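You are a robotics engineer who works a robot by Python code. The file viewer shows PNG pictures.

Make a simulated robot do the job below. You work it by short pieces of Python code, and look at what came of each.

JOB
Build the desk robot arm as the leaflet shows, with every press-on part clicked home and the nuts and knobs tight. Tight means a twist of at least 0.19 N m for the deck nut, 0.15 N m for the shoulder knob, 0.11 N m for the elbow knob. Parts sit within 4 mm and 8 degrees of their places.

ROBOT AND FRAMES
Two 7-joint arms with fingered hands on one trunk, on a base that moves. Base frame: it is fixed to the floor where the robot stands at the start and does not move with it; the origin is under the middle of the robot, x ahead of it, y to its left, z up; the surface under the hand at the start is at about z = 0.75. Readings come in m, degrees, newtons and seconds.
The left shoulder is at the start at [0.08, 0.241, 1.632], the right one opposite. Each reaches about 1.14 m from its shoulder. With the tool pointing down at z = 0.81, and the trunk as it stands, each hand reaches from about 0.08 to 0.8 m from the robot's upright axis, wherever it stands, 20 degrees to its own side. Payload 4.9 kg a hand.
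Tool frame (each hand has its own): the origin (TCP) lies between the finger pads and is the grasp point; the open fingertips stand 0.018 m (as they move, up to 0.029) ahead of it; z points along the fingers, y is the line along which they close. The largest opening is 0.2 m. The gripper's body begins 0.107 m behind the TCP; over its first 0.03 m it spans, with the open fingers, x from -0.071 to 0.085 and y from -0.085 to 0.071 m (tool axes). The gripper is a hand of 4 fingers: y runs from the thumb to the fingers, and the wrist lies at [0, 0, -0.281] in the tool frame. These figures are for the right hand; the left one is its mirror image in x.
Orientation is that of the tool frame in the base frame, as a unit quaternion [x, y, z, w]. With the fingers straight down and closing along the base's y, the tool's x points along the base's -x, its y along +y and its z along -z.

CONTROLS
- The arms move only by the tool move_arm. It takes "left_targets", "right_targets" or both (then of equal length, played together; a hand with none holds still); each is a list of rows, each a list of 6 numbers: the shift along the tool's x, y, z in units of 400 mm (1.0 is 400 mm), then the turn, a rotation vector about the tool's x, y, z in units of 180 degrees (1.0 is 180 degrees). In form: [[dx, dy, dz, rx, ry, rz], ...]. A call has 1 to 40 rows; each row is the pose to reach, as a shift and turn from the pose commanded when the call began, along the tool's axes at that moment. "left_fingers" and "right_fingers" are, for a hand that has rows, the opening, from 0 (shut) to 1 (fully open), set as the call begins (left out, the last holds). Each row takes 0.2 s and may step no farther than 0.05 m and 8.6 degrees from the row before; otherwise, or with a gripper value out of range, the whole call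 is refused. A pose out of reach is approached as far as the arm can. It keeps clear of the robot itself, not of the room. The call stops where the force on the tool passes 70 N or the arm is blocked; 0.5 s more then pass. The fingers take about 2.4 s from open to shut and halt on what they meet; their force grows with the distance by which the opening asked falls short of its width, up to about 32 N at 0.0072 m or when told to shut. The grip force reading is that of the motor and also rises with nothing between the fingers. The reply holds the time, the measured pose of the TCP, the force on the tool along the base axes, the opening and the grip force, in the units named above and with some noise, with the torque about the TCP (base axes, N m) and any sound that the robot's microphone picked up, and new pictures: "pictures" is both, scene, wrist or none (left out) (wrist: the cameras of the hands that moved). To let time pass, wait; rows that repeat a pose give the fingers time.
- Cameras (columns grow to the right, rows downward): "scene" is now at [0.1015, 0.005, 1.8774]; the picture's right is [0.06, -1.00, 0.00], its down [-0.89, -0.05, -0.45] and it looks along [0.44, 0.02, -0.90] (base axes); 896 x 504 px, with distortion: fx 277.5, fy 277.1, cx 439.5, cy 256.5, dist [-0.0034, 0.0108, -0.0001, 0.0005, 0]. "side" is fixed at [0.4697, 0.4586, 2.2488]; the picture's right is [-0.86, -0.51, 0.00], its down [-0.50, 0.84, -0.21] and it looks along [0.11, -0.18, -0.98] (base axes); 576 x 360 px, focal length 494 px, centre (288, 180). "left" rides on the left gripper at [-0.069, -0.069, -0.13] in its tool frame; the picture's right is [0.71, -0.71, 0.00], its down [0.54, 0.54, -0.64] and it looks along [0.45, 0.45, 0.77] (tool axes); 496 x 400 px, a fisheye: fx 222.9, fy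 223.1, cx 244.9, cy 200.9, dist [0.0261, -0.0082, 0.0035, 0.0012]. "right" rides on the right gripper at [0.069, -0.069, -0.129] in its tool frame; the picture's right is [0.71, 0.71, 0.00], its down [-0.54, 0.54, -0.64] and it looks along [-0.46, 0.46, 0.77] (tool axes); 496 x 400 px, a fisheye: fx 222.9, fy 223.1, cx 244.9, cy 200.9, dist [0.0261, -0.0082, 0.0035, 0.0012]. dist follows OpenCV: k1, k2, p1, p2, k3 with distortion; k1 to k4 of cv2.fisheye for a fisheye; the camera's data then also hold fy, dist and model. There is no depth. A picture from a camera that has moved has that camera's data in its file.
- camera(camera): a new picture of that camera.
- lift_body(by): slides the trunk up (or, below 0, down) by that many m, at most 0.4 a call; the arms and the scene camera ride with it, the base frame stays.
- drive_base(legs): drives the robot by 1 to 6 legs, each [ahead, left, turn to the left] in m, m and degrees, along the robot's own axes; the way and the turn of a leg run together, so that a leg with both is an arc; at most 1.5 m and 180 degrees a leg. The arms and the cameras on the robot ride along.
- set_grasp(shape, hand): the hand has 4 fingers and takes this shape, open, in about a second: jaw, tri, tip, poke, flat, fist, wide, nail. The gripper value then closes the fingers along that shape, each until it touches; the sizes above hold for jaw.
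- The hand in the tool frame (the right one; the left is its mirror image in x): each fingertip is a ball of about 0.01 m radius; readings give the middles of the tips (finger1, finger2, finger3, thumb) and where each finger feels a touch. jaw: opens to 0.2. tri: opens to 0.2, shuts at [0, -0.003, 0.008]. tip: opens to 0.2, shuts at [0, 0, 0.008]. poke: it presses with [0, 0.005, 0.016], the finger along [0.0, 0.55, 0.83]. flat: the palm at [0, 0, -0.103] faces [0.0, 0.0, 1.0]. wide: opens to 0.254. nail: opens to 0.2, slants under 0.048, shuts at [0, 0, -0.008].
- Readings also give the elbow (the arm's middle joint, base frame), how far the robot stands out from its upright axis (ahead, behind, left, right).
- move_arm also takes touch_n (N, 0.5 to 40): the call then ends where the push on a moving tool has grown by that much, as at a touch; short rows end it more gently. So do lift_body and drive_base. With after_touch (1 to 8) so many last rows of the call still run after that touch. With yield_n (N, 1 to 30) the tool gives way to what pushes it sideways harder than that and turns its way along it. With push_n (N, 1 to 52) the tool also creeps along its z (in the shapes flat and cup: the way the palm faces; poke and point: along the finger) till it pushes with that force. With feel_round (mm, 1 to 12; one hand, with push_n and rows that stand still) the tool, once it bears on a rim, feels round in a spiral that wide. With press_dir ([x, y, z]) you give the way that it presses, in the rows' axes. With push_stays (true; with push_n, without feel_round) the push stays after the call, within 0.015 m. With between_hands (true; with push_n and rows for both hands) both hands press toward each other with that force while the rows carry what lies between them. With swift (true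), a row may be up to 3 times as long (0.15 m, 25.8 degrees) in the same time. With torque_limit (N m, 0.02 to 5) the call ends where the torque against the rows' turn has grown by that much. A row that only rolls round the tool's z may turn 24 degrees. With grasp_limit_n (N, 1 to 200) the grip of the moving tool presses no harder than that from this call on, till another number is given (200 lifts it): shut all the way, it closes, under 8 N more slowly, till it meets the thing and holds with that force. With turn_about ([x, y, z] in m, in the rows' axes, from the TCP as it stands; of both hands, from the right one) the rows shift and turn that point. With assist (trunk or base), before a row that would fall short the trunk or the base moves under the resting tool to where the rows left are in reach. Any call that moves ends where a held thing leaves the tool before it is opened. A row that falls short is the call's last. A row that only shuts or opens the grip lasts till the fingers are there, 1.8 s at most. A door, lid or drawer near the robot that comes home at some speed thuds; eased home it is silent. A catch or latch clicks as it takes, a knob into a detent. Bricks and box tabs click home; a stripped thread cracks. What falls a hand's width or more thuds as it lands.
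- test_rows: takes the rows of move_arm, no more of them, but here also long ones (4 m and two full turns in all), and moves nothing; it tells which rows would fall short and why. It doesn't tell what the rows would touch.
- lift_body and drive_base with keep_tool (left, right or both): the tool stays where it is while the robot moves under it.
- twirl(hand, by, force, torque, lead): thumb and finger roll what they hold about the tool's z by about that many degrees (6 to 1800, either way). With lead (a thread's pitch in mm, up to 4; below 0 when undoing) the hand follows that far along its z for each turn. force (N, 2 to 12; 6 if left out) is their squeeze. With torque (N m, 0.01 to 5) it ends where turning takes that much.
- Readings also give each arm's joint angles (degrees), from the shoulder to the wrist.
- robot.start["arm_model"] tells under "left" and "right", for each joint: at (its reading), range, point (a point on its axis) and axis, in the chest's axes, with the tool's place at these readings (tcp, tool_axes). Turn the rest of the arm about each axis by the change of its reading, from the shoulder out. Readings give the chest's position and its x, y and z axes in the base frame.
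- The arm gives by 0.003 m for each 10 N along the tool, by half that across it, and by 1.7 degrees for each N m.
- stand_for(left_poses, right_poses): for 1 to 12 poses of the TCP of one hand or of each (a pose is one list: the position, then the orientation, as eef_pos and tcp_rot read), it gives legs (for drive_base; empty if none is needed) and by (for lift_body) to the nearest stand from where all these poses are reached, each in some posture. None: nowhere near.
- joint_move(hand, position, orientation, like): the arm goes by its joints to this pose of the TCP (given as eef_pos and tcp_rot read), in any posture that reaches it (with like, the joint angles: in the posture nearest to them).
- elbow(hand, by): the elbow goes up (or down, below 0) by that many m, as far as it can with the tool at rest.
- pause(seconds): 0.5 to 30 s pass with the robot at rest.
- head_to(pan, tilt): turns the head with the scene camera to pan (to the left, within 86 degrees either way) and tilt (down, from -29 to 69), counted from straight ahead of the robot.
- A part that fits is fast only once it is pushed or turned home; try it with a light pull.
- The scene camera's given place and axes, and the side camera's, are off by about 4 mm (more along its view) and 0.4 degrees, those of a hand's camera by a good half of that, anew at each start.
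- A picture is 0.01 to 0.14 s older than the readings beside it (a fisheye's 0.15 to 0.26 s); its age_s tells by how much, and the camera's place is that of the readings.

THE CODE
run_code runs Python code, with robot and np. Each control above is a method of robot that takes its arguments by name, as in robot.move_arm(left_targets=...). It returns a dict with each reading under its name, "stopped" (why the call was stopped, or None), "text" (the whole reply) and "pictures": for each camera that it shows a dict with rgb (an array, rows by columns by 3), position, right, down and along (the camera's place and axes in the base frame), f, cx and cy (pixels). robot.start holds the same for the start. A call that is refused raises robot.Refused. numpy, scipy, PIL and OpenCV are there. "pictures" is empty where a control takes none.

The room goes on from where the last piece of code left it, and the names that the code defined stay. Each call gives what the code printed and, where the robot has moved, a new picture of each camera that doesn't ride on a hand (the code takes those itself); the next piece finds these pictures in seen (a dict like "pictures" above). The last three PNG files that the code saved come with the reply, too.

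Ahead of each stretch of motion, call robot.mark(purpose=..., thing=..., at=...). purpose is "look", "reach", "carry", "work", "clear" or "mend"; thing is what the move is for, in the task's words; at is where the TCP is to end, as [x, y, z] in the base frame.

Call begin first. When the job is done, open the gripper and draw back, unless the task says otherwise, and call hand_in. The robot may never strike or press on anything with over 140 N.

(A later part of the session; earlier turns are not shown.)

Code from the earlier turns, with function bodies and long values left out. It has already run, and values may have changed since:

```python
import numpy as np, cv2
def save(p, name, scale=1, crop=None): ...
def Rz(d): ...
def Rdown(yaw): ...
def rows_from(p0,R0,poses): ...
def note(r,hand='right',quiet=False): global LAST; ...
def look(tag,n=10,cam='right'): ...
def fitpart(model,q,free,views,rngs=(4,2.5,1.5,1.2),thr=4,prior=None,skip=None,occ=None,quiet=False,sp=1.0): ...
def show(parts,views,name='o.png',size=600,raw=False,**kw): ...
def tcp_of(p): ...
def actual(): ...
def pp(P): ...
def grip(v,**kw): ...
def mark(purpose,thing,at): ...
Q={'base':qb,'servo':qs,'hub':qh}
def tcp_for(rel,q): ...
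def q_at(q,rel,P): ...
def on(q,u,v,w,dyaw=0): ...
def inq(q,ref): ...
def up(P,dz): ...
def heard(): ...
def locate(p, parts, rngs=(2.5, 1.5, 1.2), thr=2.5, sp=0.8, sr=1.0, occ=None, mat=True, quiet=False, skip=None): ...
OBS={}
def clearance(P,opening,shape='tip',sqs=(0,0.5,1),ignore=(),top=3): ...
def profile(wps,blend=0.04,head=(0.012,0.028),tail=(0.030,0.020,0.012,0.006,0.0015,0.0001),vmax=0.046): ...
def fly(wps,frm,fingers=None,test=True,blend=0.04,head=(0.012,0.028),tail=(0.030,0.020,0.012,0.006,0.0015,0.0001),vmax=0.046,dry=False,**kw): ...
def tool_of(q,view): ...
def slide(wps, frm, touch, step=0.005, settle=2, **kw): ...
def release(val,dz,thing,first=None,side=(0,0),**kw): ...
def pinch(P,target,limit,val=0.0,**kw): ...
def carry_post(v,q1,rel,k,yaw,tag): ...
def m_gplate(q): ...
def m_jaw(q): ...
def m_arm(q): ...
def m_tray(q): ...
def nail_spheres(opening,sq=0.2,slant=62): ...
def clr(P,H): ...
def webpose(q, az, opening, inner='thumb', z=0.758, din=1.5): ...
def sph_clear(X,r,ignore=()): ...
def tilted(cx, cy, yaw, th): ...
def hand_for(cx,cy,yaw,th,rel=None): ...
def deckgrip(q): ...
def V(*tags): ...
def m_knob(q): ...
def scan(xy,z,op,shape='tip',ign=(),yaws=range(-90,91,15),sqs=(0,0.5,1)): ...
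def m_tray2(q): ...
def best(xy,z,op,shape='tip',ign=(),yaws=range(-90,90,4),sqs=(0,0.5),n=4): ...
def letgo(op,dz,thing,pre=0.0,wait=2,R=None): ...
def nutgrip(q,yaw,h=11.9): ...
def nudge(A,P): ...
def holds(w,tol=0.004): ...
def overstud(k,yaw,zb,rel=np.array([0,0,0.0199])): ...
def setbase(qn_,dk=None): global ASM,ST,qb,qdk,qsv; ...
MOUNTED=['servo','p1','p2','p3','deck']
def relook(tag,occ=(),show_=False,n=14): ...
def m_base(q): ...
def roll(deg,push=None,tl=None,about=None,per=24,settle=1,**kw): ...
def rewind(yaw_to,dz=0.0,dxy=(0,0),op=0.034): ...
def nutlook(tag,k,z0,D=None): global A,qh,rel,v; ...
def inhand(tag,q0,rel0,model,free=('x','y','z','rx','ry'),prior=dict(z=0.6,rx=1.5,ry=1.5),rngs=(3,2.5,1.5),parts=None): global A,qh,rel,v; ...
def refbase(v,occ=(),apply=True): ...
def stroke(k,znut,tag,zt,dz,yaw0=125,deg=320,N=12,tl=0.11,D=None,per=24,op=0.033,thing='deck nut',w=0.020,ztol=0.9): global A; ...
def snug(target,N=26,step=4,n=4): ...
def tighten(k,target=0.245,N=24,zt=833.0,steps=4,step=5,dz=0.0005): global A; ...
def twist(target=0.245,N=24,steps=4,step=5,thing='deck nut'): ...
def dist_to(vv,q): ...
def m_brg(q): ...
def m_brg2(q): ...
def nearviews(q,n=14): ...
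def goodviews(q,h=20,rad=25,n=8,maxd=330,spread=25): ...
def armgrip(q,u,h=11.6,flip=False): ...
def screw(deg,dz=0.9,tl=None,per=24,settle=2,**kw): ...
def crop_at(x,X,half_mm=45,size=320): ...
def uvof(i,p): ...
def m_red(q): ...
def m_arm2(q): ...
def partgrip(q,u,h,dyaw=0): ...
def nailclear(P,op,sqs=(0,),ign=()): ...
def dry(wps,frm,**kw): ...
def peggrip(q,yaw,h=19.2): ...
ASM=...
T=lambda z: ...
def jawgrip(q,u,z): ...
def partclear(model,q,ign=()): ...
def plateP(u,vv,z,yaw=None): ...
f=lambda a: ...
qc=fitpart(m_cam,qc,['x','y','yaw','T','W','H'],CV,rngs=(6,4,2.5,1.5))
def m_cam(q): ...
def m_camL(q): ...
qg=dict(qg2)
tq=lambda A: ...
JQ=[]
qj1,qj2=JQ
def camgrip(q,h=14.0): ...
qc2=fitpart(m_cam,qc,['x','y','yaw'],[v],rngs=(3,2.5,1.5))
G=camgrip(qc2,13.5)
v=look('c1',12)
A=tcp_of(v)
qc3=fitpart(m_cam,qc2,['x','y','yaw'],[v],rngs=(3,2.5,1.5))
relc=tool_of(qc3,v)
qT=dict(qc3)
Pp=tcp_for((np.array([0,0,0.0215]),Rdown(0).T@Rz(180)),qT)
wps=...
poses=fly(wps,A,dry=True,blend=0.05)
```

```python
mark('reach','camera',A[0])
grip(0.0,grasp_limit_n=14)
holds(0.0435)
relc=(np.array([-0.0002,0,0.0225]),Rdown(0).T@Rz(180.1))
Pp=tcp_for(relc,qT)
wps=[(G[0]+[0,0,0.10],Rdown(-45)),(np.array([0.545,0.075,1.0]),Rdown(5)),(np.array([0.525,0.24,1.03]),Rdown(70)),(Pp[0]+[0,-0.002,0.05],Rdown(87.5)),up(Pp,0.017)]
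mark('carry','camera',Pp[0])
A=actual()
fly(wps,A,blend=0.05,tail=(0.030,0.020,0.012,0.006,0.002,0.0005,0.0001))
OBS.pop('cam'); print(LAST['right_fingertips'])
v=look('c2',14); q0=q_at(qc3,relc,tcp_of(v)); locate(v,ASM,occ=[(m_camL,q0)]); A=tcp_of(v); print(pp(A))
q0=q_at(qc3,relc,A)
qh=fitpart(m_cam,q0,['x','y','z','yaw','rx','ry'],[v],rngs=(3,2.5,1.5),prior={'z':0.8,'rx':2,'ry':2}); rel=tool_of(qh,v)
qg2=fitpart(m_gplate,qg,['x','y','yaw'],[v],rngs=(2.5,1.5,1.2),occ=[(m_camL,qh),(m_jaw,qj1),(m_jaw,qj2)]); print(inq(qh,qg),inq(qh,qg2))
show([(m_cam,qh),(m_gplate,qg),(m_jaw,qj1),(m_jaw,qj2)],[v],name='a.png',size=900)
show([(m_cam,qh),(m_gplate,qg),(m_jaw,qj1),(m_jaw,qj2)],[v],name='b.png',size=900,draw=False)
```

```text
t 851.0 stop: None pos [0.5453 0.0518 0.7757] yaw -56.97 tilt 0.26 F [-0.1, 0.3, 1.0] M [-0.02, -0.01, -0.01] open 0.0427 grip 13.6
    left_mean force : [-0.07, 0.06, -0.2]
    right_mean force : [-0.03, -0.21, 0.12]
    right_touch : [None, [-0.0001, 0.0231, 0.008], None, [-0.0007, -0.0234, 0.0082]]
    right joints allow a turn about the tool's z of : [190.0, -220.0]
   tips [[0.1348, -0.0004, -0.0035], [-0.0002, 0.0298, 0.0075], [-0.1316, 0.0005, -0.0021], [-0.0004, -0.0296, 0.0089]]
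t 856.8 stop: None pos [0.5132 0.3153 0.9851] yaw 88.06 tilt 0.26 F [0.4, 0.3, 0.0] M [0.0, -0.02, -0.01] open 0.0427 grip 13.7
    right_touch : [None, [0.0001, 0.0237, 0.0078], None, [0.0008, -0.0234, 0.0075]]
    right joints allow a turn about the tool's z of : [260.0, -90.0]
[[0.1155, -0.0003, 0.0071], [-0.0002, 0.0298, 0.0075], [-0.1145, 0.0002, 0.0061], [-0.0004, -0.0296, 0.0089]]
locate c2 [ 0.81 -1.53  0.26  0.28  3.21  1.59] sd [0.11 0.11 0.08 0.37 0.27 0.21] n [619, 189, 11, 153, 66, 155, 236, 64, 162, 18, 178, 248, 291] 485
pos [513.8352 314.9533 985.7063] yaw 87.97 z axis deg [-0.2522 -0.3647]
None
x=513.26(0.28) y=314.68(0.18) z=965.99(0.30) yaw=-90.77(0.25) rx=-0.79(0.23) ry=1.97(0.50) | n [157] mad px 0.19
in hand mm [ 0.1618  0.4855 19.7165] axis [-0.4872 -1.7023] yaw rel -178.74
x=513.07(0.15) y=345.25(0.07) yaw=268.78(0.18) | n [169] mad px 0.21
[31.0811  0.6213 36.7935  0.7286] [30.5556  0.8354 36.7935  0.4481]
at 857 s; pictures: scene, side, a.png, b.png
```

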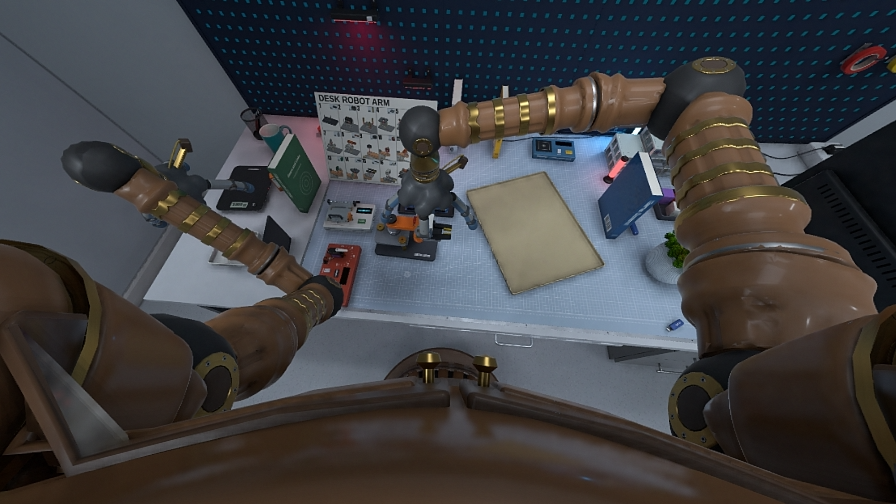

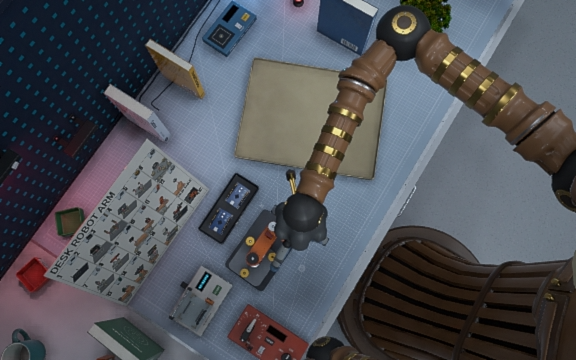

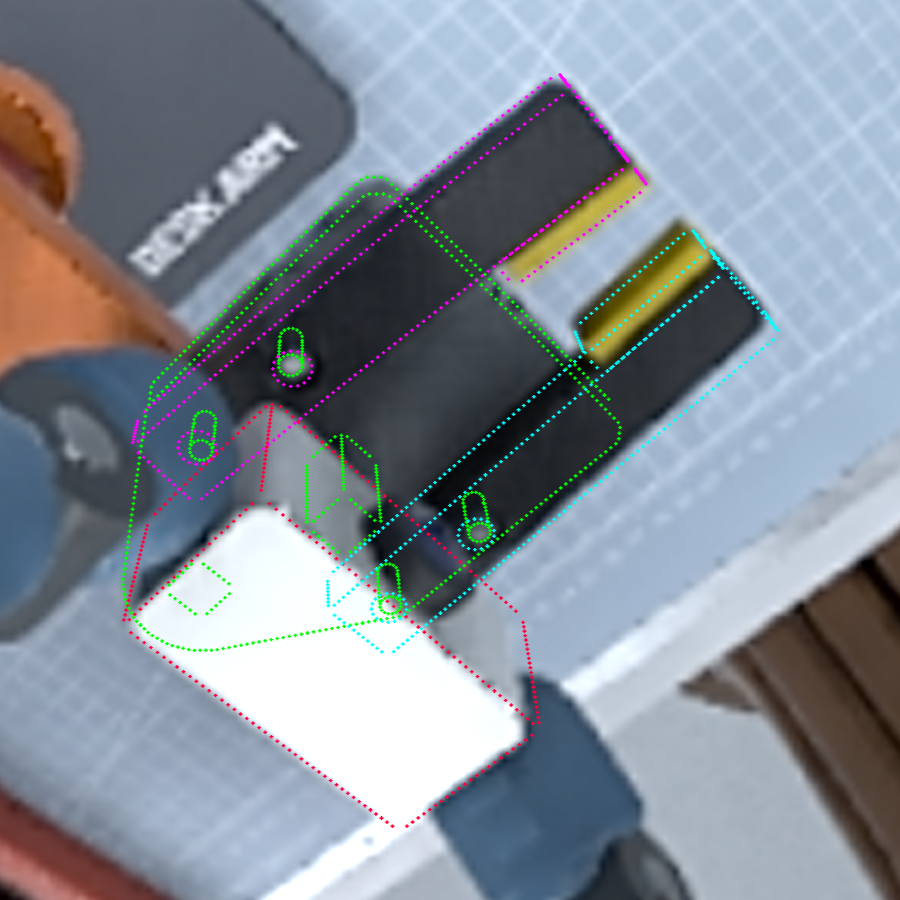

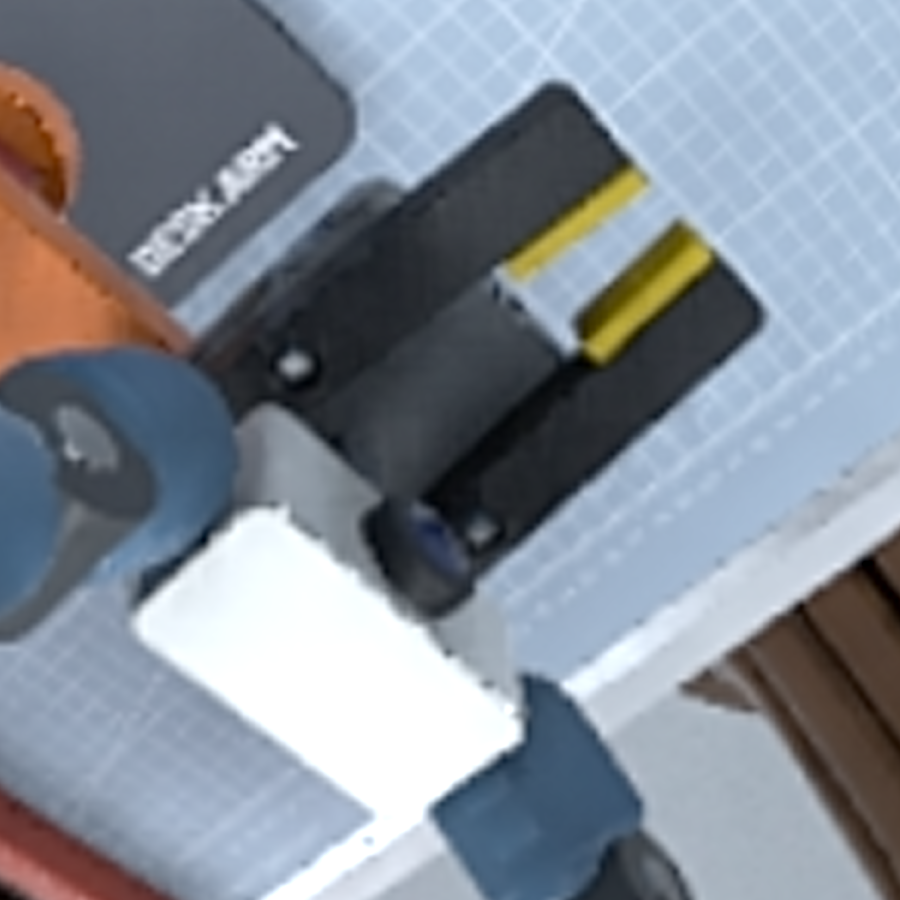

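```python
JQ=[]
for k in (qj1,qj2):
    qq=fitpart(m_jaw,k,['x','y','yaw'],[v],rngs=(5,3,2.5,1.5),occ=[(m_camL,qh)]); print(inq(qq,qg)); JQ.append(qq)
    q3=fitpart(m_jaw,qq,['x','y','z','yaw','rx'],[v,V('j21')[0]],rngs=(4,3,2.5,1.5),occ=[(m_camL,qh)]); print('  two views',inq(q3,qg))
asm=[x for x in ASM if x[0] is not m_jaw]
locate(v,asm,occ=[(m_camL,qh),(m_jaw,JQ[0]),(m_jaw,JQ[1])]); A=tcp_of(v); print(pp(A),tq(A))
qg2=fitpart(m_gplate,qg,['x','y','yaw'],[v],rngs=(2.5,1.5,1.2),occ=[(m_camL,qh),(m_jaw,JQ[0]),(m_jaw,JQ[1])])
for zz in (21,22,23):
    q0=q_at(qc3,(np.array([0,0,zz/1e3]),relc[1]),A)
    qa=fitpart(m_cam,q0,['x','y','yaw','T','W'],[v],rngs=(3,2.5,1.5)); tool_of(qa,v); print(inq(qa,qg))
    q0=q_at(qc3,(np.array([0,0,zz/1e3]),relc[1]),A)
    qa=fitpart(m_cam,q0,['x','y','yaw','T','W','rx','ry'],[v],rngs=(3,2.5,1.5)); tool_of(qa,v); print(inq(qa,qg))
show([(m_cam,qa),(m_jaw,JQ[0]),(m_jaw,JQ[1])],[v],name='a.png',size=900,gain=1.0)
```

```text
x=493.35(0.08) y=323.27(0.07) yaw=271.67(0.10) | n [277] mad px 0.21
[ 23.0185 -19.5018   7.8      3.174 ]
x=493.46(0.04) y=323.61(0.04) z=937.49(0.10) yaw=270.58(0.05) rx=2.54(0.12) | n [279, 319] mad px 0.18
  two views [ 22.6765 -19.3991   8.2949   2.0836]
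x=532.31(0.08) y=322.26(0.05) yaw=264.44(0.10) | n [288] mad px 0.19
[23.0077 19.4733  7.8    -4.0647]
x=532.39(0.07) y=322.37(0.04) z=937.46(0.14) yaw=264.55(0.08) rx=0.07(0.15) | n [286, 205] mad px 0.22
  two views [22.8953 19.5436  8.2554 -3.9517]
locate c2 [ 0.7  -1.78  0.2  -0.01  2.81  1.29] sd [0.14 0.13 0.08 0.42 0.28 0.21] n [619, 189, 10, 153, 66, 154, 236, 62, 160, 15, 171] 485
pos [513.7597 314.7796 985.6766] yaw 87.97 z axis deg [-0.2423 -0.3333]
None [ 30.9717   1.1208  56.4766 179.47  ]
x=513.01(0.15) y=345.13(0.07) yaw=268.79(0.18) | n [167] mad px 0.20
x=512.93(0.10) y=315.36(0.04) yaw=-91.84(0.16) T=23.81(0.07) W=46.97(0.21) | n [157] mad px 0.15
in hand mm [-0.6793  0.7698 20.999 ] axis [-0.  0.] yaw rel -179.81
[30.4098  0.2717 35.4771 -0.3379]
x=512.82(0.19) y=315.23(0.08) yaw=-91.69(0.35) T=23.83(0.08) W=46.85(0.37) rx=-0.77(0.24) ry=0.46(0.61) | n [156] mad px 0.16
in hand mm [-0.5395  0.8672 21.0003] axis [-0.4483 -0.1996] yaw rel -179.66
[30.5487  0.173  35.4771 -0.1854]
x=512.39(0.11) y=315.92(0.04) yaw=-91.90(0.16) T=24.03(0.07) W=47.39(0.23) | n [159] mad px 0.17
in hand mm [-1.2185  1.3216 21.998 ] axis [-0.  0.] yaw rel -179.87
[29.8714 -0.2791 34.4771 -0.3982]
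x=512.31(0.20) y=315.71(0.08) yaw=-91.70(0.35) T=24.05(0.08) W=47.30(0.38) rx=-0.95(0.24) ry=0.34(0.62) | n [156] mad px 0.16
in hand mm [-1.0085  1.3887 21.9996] axis [-0.6183 -0.0748] yaw rel -179.67
[30.0808 -0.3481 34.4771 -0.2008]
x=511.85(0.10) y=316.46(0.04) yaw=-91.91(0.16) T=24.24(0.08) W=47.79(0.21) | n [161] mad px 0.18
in hand mm [-1.7478  1.8726 22.9971] axis [-0.  0.] yaw rel -179.88
[29.343  -0.8293 33.4772 -0.4076]
x=511.75(0.20) y=316.19(0.09) yaw=-91.66(0.37) T=24.30(0.08) W=47.73(0.38) rx=-1.11(0.24) ry=0.38(0.64) | n [158] mad px 0.16
in hand mm [-1.4719  1.9642 22.9991] axis [-0.7847 -0.1049] yaw rel -179.63
[29.6179 -0.9235 33.4772 -0.1646]
at 857 s; pictures: a.png
```

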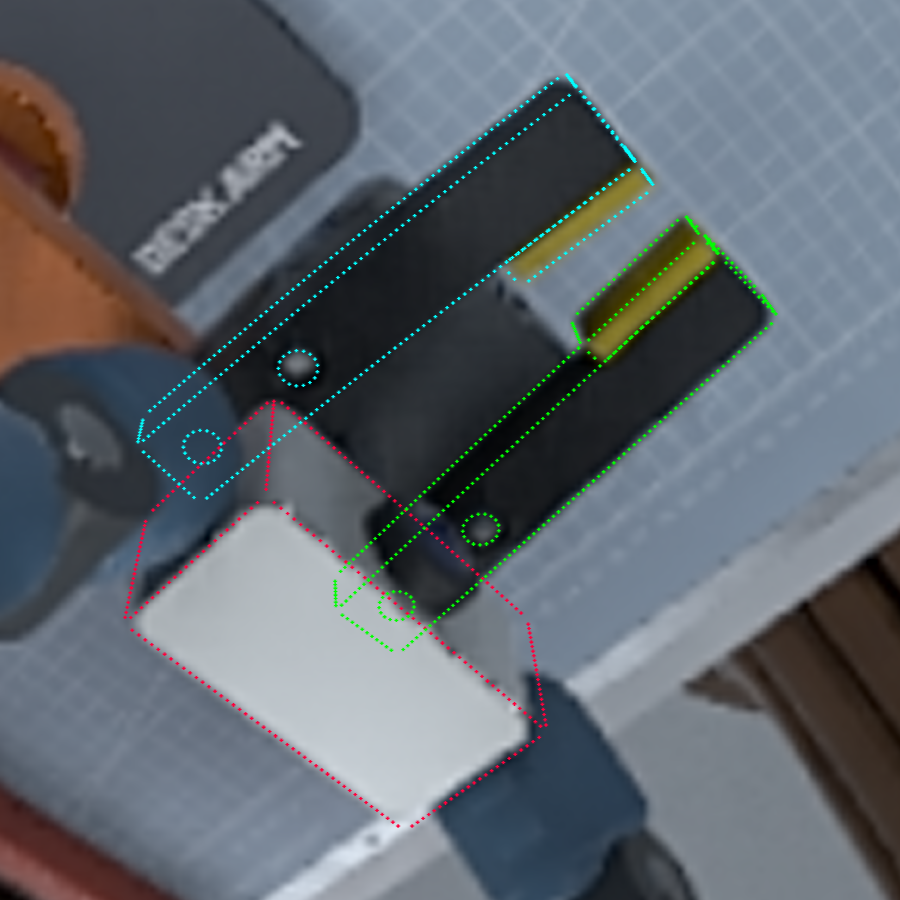

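```python
qj1,qj2=JQ; Q['jaw1'],Q['jaw2']=qj1,qj2; OBS['jaw1']=(m_jaw,qj1); OBS['jaw2']=(m_jaw,qj2)
ASM[:]=asm+[(m_jaw,qj1),(m_jaw,qj2)]
rel=(np.array([-0.00025,0.0004,0.0205]),Rdown(0).T@Rz(180.5))
qT=dict(qc3); qT.update(on(qg,32.0,0,7.8+9.4)); Pp=tcp_for(rel,qT); print(pp(Pp),pp(A))
mark('work','camera',Pp[0])
slide([up(Pp,0.012),up(Pp,-0.003)],A,4.0,step=0.004)
print(LAST['right_fingertips'])
v=look('c3',14); q0=q_at(qc3,rel,tcp_of(v)); locate(v,ASM,occ=[(m_camL,q0)]); A=tcp_of(v); print(pp(A),tq(A))
q0=q_at(qc3,rel,A)
qh=fitpart(m_cam,q0,['x','y','z','yaw','rx','ry'],[v],rngs=(3,2.5,1.5),prior={'z':0.4,'rx':2,'ry':2}); tool_of(qh,v); print(inq(qh,qg))
show([(m_cam,qh),(m_gplate,qg),(m_jaw,qj1),(m_jaw,qj2)],[v],name='a.png',size=900,draw=False,gain=1.2)
```

```text
pos [513.0034 313.5172 966.9   ] yaw 88.00 z axis deg [0. 0.]
pos [513.7597 314.7796 985.6766] yaw 87.97 z axis deg [-0.2423 -0.3333]
None None
t 859.2 stop: stopped in row 8 (right hand): the force on the tool changed by as much as was asked; the commanded pose now lies on the row's line, as far along as the tool got pos [0.5132 0.3132 0.9677] yaw 88.54 tilt 0.23 F [-0.5, 1.2, 1.6] M [0.0, 0.0, 0.01] open 0.0429 grip 14.1
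    right_touch : [None, [-0.0002, 0.0232, 0.0082], None, [-0.0002, -0.0212, 0.0062]]
    right joints allow a turn about the tool's z of : [260.0, -90.0]
    heard : snap
    stopped in row 8 (right hand) : the force on the tool changed by as much as was asked; the commanded pose now lies on the row's line, as far along as the tool got
[[0.1155, -0.0003, 0.0071], [-0.0002, 0.0298, 0.0075], [-0.1145, 0.0002, 0.0061], [-0.0001, -0.0293, 0.0073]]
locate c3 [ 0.42 -1.93  0.83  1.27  2.65  1.86] sd [0.1  0.1  0.08 0.34 0.27 0.22] n [616, 183, 146, 8, 143, 221, 47, 129, 15, 154, 249, 255] 430
pos [512.442  313.1443 966.7608] yaw 88.51 z axis deg [-0.3106  0.0446]
None [  32.6409   -0.1536   37.5608 -179.9875]
x=511.60(0.24) y=313.53(0.13) z=946.53(0.23) yaw=-90.99(0.22) rx=-0.39(0.21) ry=0.79(0.42) | n [160] mad px 0.19
in hand mm [-0.3544  0.7418 20.2309] axis [-0.4495 -0.4679] yaw rel -179.50
[32.2737 -1.0055 17.3345  0.5089]
at 859 s; pictures: scene, side, a.png
```

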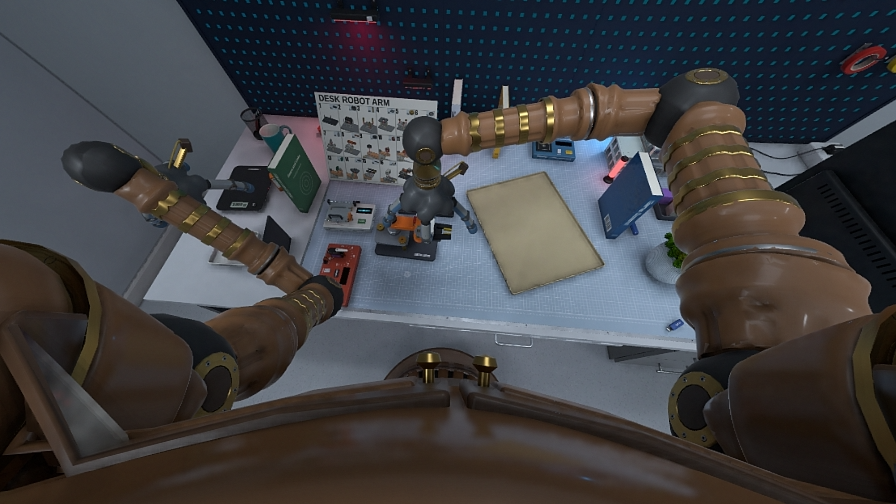

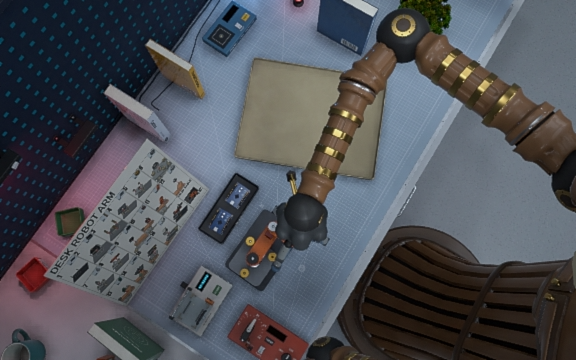

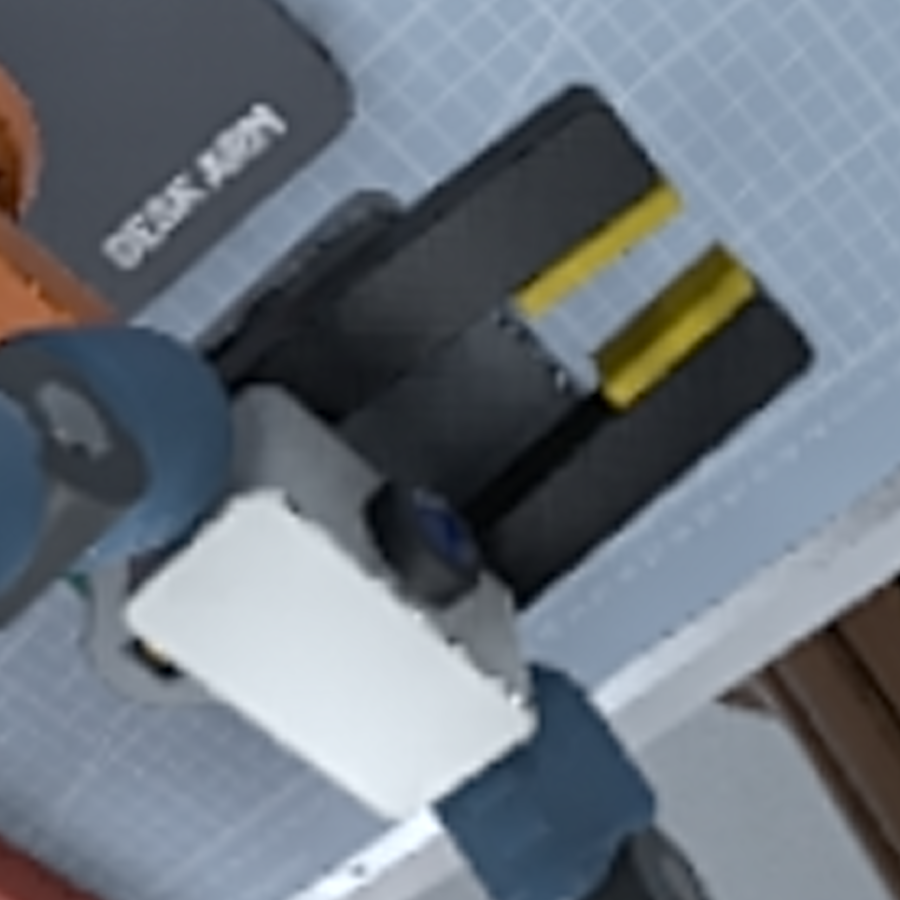

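```python
qcm=dict(qh); qcm.update(on(qg,31.9,-0.4,17.3,dyaw=0.3)); Q['cam']=qcm; OBS['cam']=(m_camL,qcm); MOUNTED+=['jaw1','jaw2','cam']
for k in (qj1,qj2):
    qq=fitpart(m_jaw,k,['x','y','yaw'],[v],rngs=(3,2.5,1.5),occ=[(m_camL,qcm)]); print(inq(qq,qg))
# finger 2 is on the -x side; plan its tip onto jaw 1 in front of the camera
op=0.056; rr=op/2+0.010
def f2P(u,vv,z): return plateP(u,vv+rr*1e3,z,88.5)
wps=[plateP(45,0,970,88.5),plateP(62,0,971,88.5),f2P(62,-18.5,970)]
P0=A; poses=[P0,P0]+profile([P0]+wps,blend=0.008,head=(0.004,0.009),tail=(0.008,0.003,0.0005),vmax=0.014)
print(len(poses),[clearance(P,op,sqs=(0.5,),top=1)[0] for P in poses])
print(clearance(f2P(62,-18.5,966),op,sqs=(0,),top=4),clearance(f2P(62,-24,966),op,sqs=(0,),top=4))
```

```text
x=493.27(0.12) y=323.09(0.07) yaw=271.82(0.13) | n [246] mad px 0.28
[ 23.1956 -19.5754   7.8      3.3177]
x=532.44(0.11) y=322.07(0.05) yaw=264.22(0.13) | n [251] mad px 0.20
[23.1932 19.5996  7.8    -4.2776]
9 [('cam', (4.6, 2)), ('cam', (4.6, 2)), ('cam', (4.6, 2)), ('cam', (4.5, 2)), ('cam', (8.7, 2)), ('jaw1', (6.5, 2)), ('jaw1', (5.5, 2)), ('jaw1', (5.3, 2)), ('jaw1', (5.3, 2))]
[('jaw1', (1.3, 2)), ('cam', (6.0, 2)), ('gplate', (10.5, 2)), ('jaw2', (17.7, 2))] [('jaw1', (1.3, 2)), ('cam', (6.4, 2)), ('gplate', (10.5, 2)), ('jaw2', (20.7, 4))]
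at 859 s; pictures: none, as the robot has not moved
```

```python
mark('clear','camera',plateP(72,0,971,88.5)[0])
P0=A; wps=[plateP(48,-0.2,969.5,88.5),plateP(72,-0.4,971.5,88.5)]
poses=[P0,P0]+profile([P0]+wps,blend=0.008,head=(0.004,0.010),tail=(0.010,0.005),vmax=0.015)
r=robot.move_arm(right_targets=rows_from(A[0],A[1],poses),right_fingers=0.28); note(r)
mark('reach','jaws',plateP(78,-0.5,965.7,88.5)[0])
H=plateP(78,-0.5,971,88.5)
r=robot.move_arm(right_targets=rows_from(poses[-1][0],poses[-1][1],[plateP(76,-0.5,971.5,88.5),H,H]),right_fingers=0.0115/0.2,grasp_limit_n=5); note(r); print(r['right_fingertips'])
v=look('c4',14); locate(v,ASM+[(m_cam,qcm)]); A=tcp_of(v); print(pp(A),tq(A))
qq=fitpart(m_cam,qcm,['x','y','z','yaw','rx','ry'],[v],rngs=(3,2.5,1.5),prior={'z':0.4,'rx':2,'ry':2}); print(inq(qq,qg))
show([(m_cam,qcm),(m_gplate,qg),(m_jaw,qj1),(m_jaw,qj2)],[v],name='a.png',size=900,draw=False,gain=1.2)
```

```text
t 861.8 stop: None pos [0.5101 0.2739 0.9714] yaw 88.46 tilt 0.26 F [-0.4, -1.2, 0.3] M [0.02, 0.02, 0.02] open 0.057 grip 0.1
    right joints allow a turn about the tool's z of : [260.0, -90.0]
t 862.9 stop: None pos [0.5115 0.2698 0.9693] yaw 88.46 tilt 0.11 F [-0.5, -0.5, -1.2] M [-0.01, 0.0, -0.02] open 0.0167 grip 4.9
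    right joints allow a turn about the tool's z of : [260.0, -90.0]
[[0.1446, -0.0001, -0.0116], [0.0001, 0.0185, 0.0079], [-0.1444, 0.0006, -0.0105], [-0.0004, -0.0177, 0.0086]]
locate c4 [-0.17 -0.99  1.21 -0.68  0.71  0.68] sd [0.12 0.12 0.07 0.41 0.25 0.2 ] n [666, 198, 153, 90, 86, 281, 45, 90, 5, 25, 224, 99, 203] 563
pos [510.5515 267.4965 970.1317] yaw 88.48 z axis deg [0.1098 0.1187]
None [ 78.3225  -0.8486  40.9317 179.9771]
x=512.07(0.16) y=313.89(0.21) z=946.43(0.19) yaw=267.88(0.25) rx=-0.20(0.22) ry=-0.23(0.24) | n [204] mad px 0.18
[31.9009 -0.5445 17.2262 -0.619 ]
at 863 s; pictures: scene, side, a.png
```

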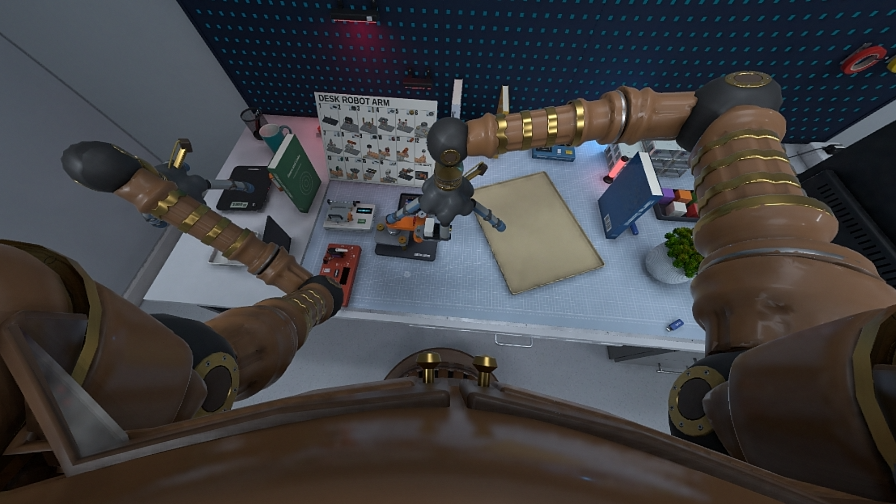

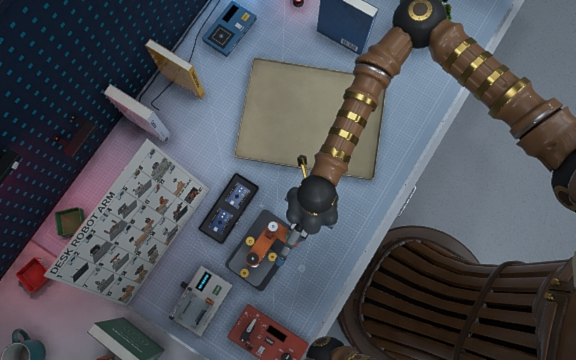

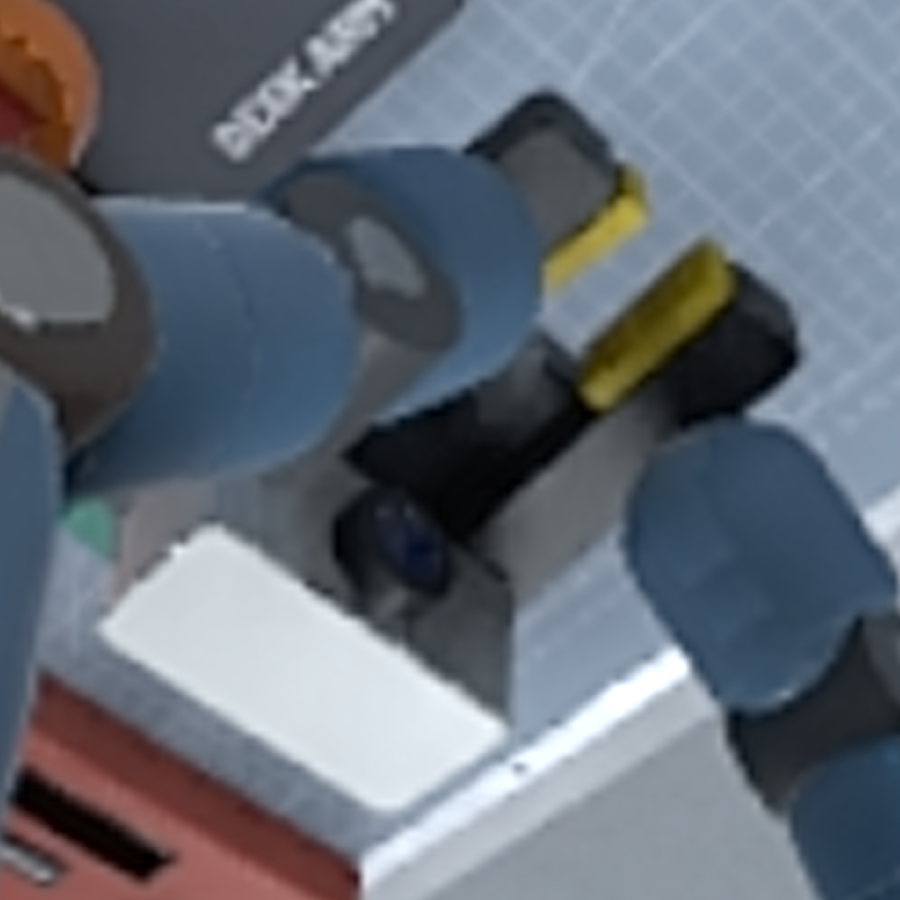

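```python
T=plateP(78,-0.5,963.5,88.5); mark('reach','jaws',T[0])
slide([T],A,1.5,step=0.0025)
print(LAST['right_fingertips'])
v=look('c5',14); locate(v,ASM+[(m_cam,qcm)]); A=tcp_of(v); print(pp(A),tq(A))
show([(m_cam,qcm),(m_gplate,qg),(m_jaw,qj1),(m_jaw,qj2)],[v],name='a.png',size=900,draw=False,gain=1.2)
```

```text
Traceback (most recent call last):
  File "code348", line 2, in <module>
    slide([T],A,1.5,step=0.0025)
    ~~~~~^^^^^^^^^^^^^^^^^^^^^^^
  File "code53", line 6, in slide
    poses+=sample([poses[-1]]+list(wps[1:]),step,3.0,ease=False,blend=0.001)
           ~~~~~~^^^^^^^^^^^^^^^^^^^^^^^^^^^^^^^^^^^^^^^^^^^^^^^^^^^^^^^^^^^
ValueError: `rotations` must be a sequence of at least 2 rotations.
at 863 s; pictures: none, as the robot has not moved
```

```python
slide([up(T,0.0045),T],A,1.5,step=0.0025)
print(LAST['right_fingertips'])
v=look('c5',14); locate(v,ASM+[(m_cam,qcm)]); A=tcp_of(v); print(pp(A),tq(A))
show([(m_cam,qcm),(m_gplate,qg),(m_jaw,qj1),(m_jaw,qj2)],[v],name='a.png',size=900,draw=False,gain=1.2)
```

```text
t 864.5 stop: stopped in row 4 (right hand): the force on the tool changed by as much as was asked; the commanded pose now lies on the row's line, as far along as the tool got pos [0.5114 0.2699 0.965 ] yaw 88.46 tilt 0.11 F [0.6, 0.5, 1.2] M [0.0, -0.03, -0.03] open 0.0105 grip 0.0
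    right_touch : [None, [-0.0064, 0.0134, 0.0188], None, [-0.0059, -0.0156, 0.019]]
    right joints allow a turn about the tool's z of : [270.0, -90.0]
    stopped in row 4 (right hand) : the force on the tool changed by as much as was asked; the commanded pose now lies on the row's line, as far along as the tool got
[[0.1457, 0.0002, -0.012], [-0.0002, 0.0139, 0.0078], [-0.1444, 0.0006, -0.0105], [-0.0001, -0.015, 0.0079]]
locate c5 [-0.32 -2.46  0.35  0.46  1.11  0.79] sd [0.13 0.12 0.07 0.43 0.26 0.2 ] n [682, 199, 150, 140, 116, 280, 46, 103, 2, 18, 161, 90, 173] 545
pos [510.6879 267.591  965.0432] yaw 88.49 z axis deg [0.158  0.0636]
None [ 78.2245  -0.7147  35.8432 179.9895]
at 864 s; pictures: scene, side, a.png
```

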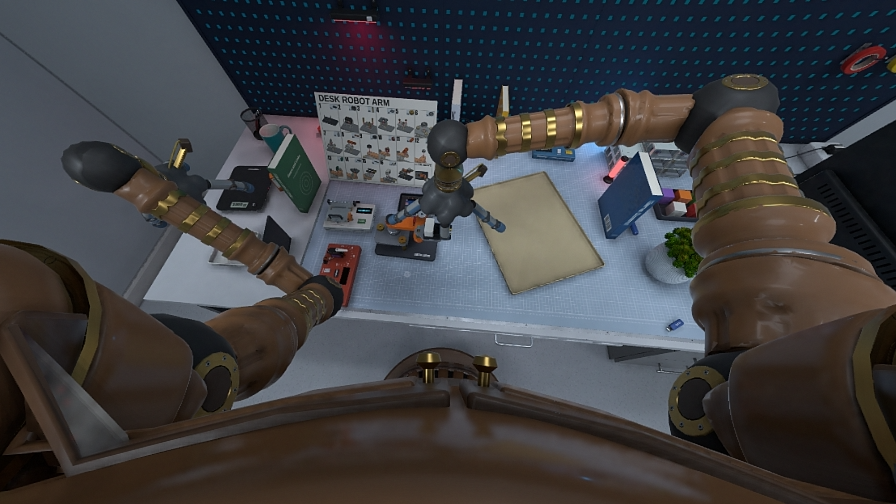

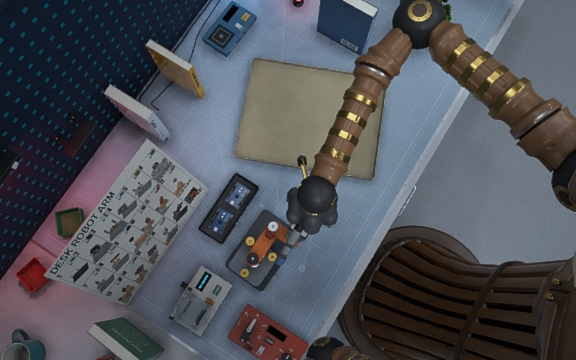

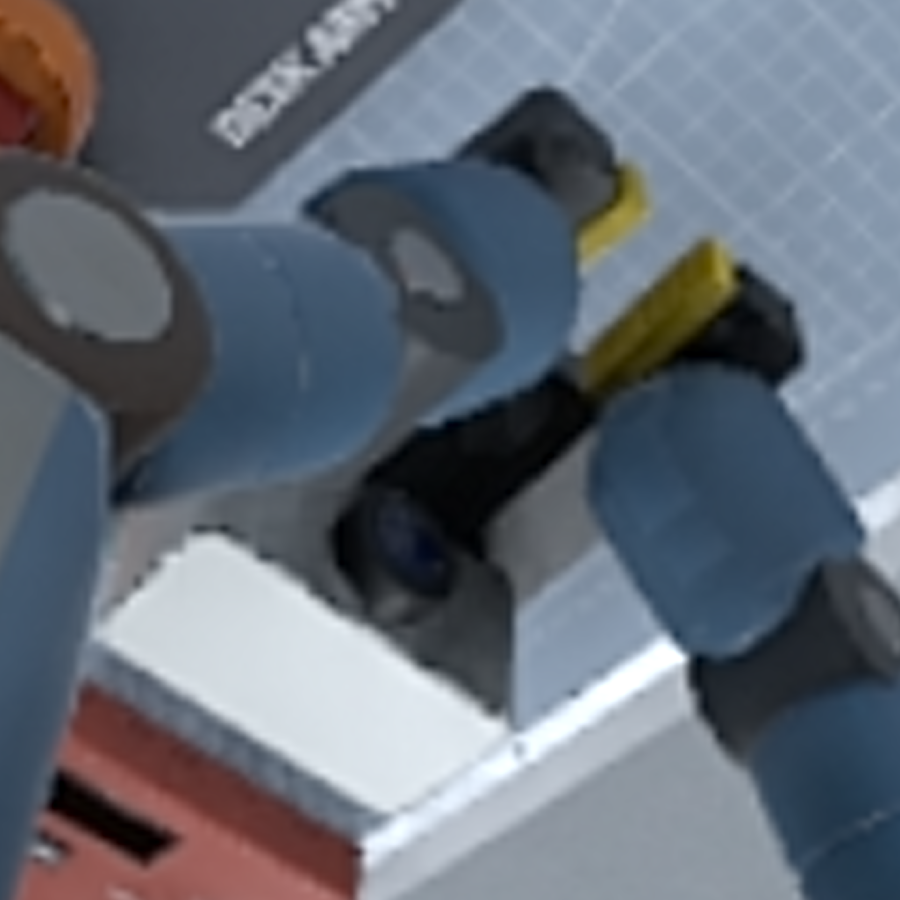

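```python
mark('work','jaws',A[0])
row=[0,0.0006/0.4,0,0,0,0]
r=robot.move_arm(right_targets=[row]*3,right_fingers=0.0172/0.2,push_n=2); note(r); print(r['right_fingertips'])
v=look('c6',14); locate(v,[x for x in ASM if x[0] is not m_jaw]+[(m_cam,qcm)],occ=[(m_jaw,qj1),(m_jaw,qj2)]); A=tcp_of(v); print(pp(A),tq(A))
JQ=[]
for k,vv in ((qj1,-19.06),(qj2,19.06)):
    k0=dict(k); k0.update(on(qg,22.9,vv,7.8))
    qq=fitpart(m_jaw,k0,['x','y','yaw'],[v],rngs=(5,3,2.5,1.5),occ=[(m_camL,qcm)],prior={'x':0.4,'y':0.4}); print(inq(qq,qg)); JQ.append(qq)
show([(m_jaw,JQ[0]),(m_jaw,JQ[1])],[v],name='a.png',size=900,gain=1.3)
```

```text
t 865.8 stop: None pos [0.5099 0.2689 0.965 ] yaw 88.46 tilt 0.23 F [0.5, -0.8, 2.6] M [0.02, -0.07, 0.02] open 0.0171 grip 0.1
    left_mean force : [0.12, -0.22, 0.09]
    right_mean force : [0.07, -0.25, 2.57]
    right_touch : [None, [-0.0054, 0.018, 0.0204], None, [-0.0059, -0.0208, 0.02]]
    right joints allow a turn about the tool's z of : [270.0, -90.0]
[[0.1457, 0.0002, -0.012], [0.0, 0.0195, 0.0092], [-0.1444, 0.0006, -0.0105], [0.0001, -0.0193, 0.009]]
locate c6 [ 0.58 -1.23  0.66  0.85  2.27  1.66] sd [0.15 0.14 0.08 0.5  0.29 0.21] n [653, 201, 154, 100, 88, 280, 42, 90, 2, 19, 208] 543
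pos [509.6622 267.4041 965.5116] yaw 88.49 z axis deg [0.1923 0.0578]
None [ 78.4382  -1.7352  36.3116 179.9923]
x=492.70(0.11) y=323.15(0.07) yaw=271.73(0.14) | n [219] mad px 0.28
[ 23.1543 -20.1479   7.8      3.2269]
x=531.89(0.22) y=322.14(0.07) yaw=265.86(0.21) | n [91] mad px 0.28
[23.1386 19.0496  7.8    -2.6399]
at 866 s; pictures: scene, side, a.png
```

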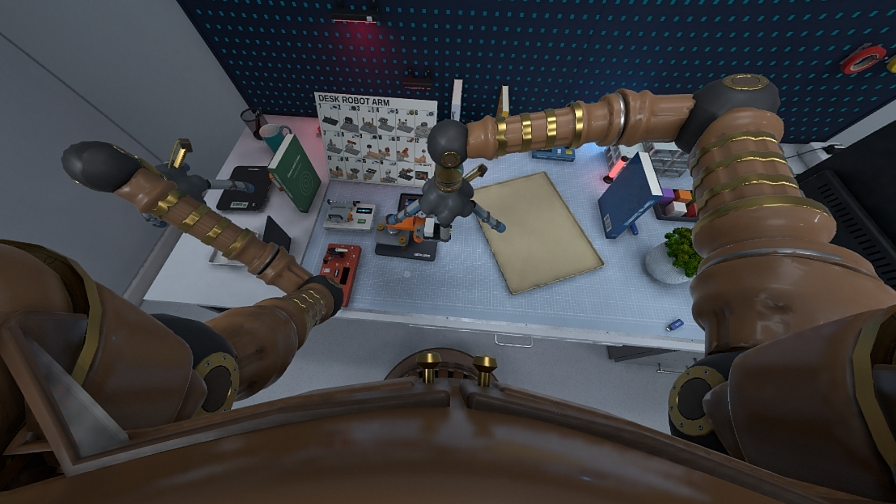

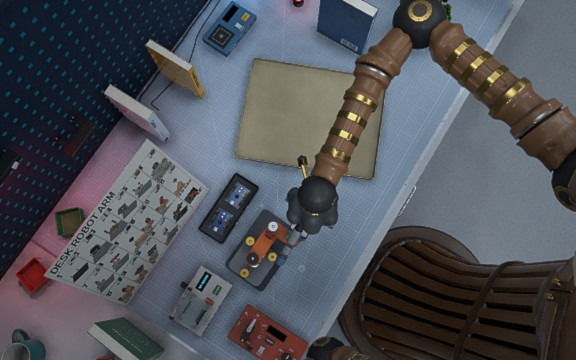

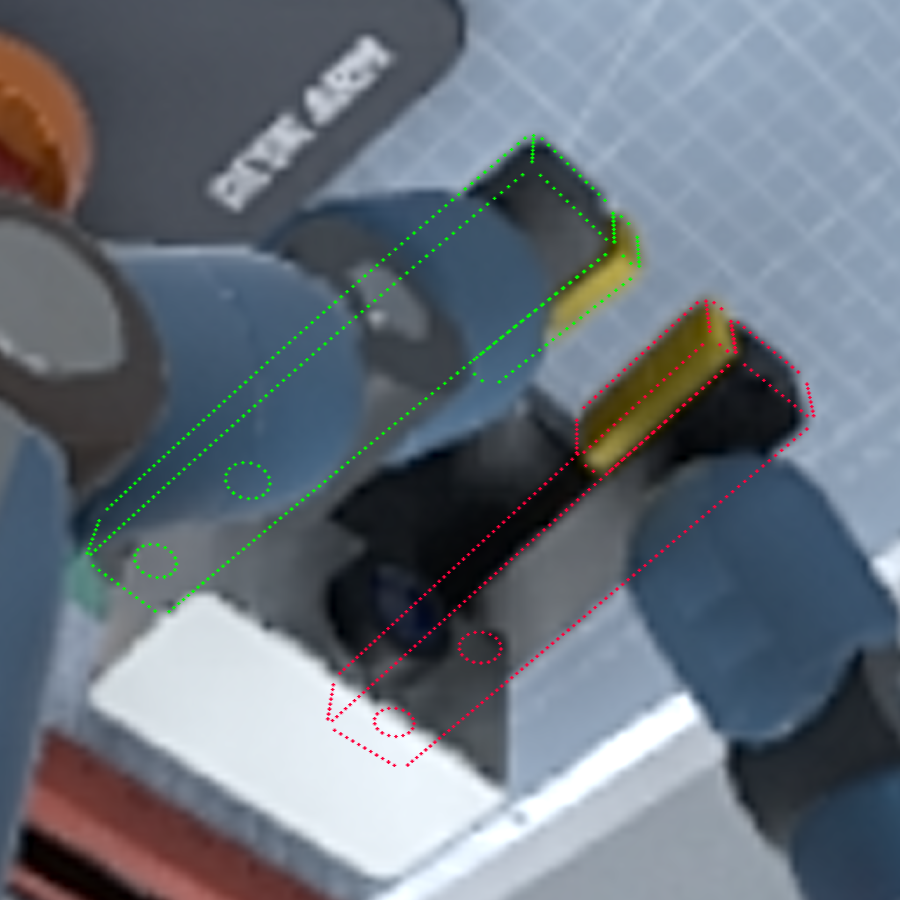

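```python
op=0.028; rr=op/2+0.010
wps=[up(A,0.007),f2P(82,0,971),f2P(82,0,963)]
poses=profile([A]+wps,blend=0.005,head=(0.003,0.006),tail=(0.005,0.003,0.001,0.0001),vmax=0.012); print(len(poses))
mark('mend','jaw',wps[-1][0])
r=robot.move_arm(right_targets=rows_from(A[0],A[1],poses[:1])); 
r=robot.move_arm(right_targets=rows_from(poses[0][0],poses[0][1],poses[1:]),right_fingers=op/0.2); note(r); print(r['right_fingertips'])
v=look('c7',14); locate(v,[x for x in ASM if x[0] is not m_jaw]+[(m_cam,qcm)],occ=[(m_jaw,qj1),(m_jaw,qj2)]); A=tcp_of(v); print(pp(A),tq(A))
JQ=[]
for k,vv in ((qj1,-19.06),(qj2,19.06)):
    qq=fitpart(m_jaw,k,['x','y','yaw'],[v],rngs=(5,3,2.5,1.5),occ=[(m_camL,qcm)],prior={'x':0.4,'y':0.4}); print(inq(qq,qg)); JQ.append(qq)
show([(m_jaw,JQ[0]),(m_jaw,JQ[1])],[v],name='a.png',size=900,gain=1.3)
```

```text
8
t 868.2 stop: None pos [0.5351 0.2645 0.9624] yaw 88.54 tilt 0.11 F [-0.6, 0.1, 1.6] M [0.01, 0.01, -0.01] open 0.0265 grip 0.1
    right_touch : [None, [-0.0001, 0.0188, 0.0165], None, None]
    right joints allow a turn about the tool's z of : [270.0, -80.0]
[[0.1457, 0.0002, -0.012], [0.0003, 0.0228, 0.008], [-0.1444, 0.0006, -0.0105], [-0.0004, -0.0244, 0.0088]]
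locate c7 [ 0.28 -1.06 -0.12  0.97  0.09  0.52] sd [0.14 0.14 0.08 0.49 0.28 0.21] n [594, 182, 110, 0, 24, 110, 8, 89, 55, 128, 259] 597
pos [535.3154 263.1739 962.1021] yaw 88.48 z axis deg [-0.0577 -0.0376]
None [ 81.9954  24.02    32.9021 179.9814]
x=493.12(0.19) y=323.41(0.09) yaw=271.39(0.28) | n [65] mad px 0.16
[ 22.8889 -19.7408   7.8      2.888 ]
x=531.84(0.08) y=321.99(0.07) yaw=265.47(0.10) | n [289] mad px 0.23
[23.2919 19.0075  7.8    -3.027 ]
at 868 s; pictures: scene, side, a.png
```

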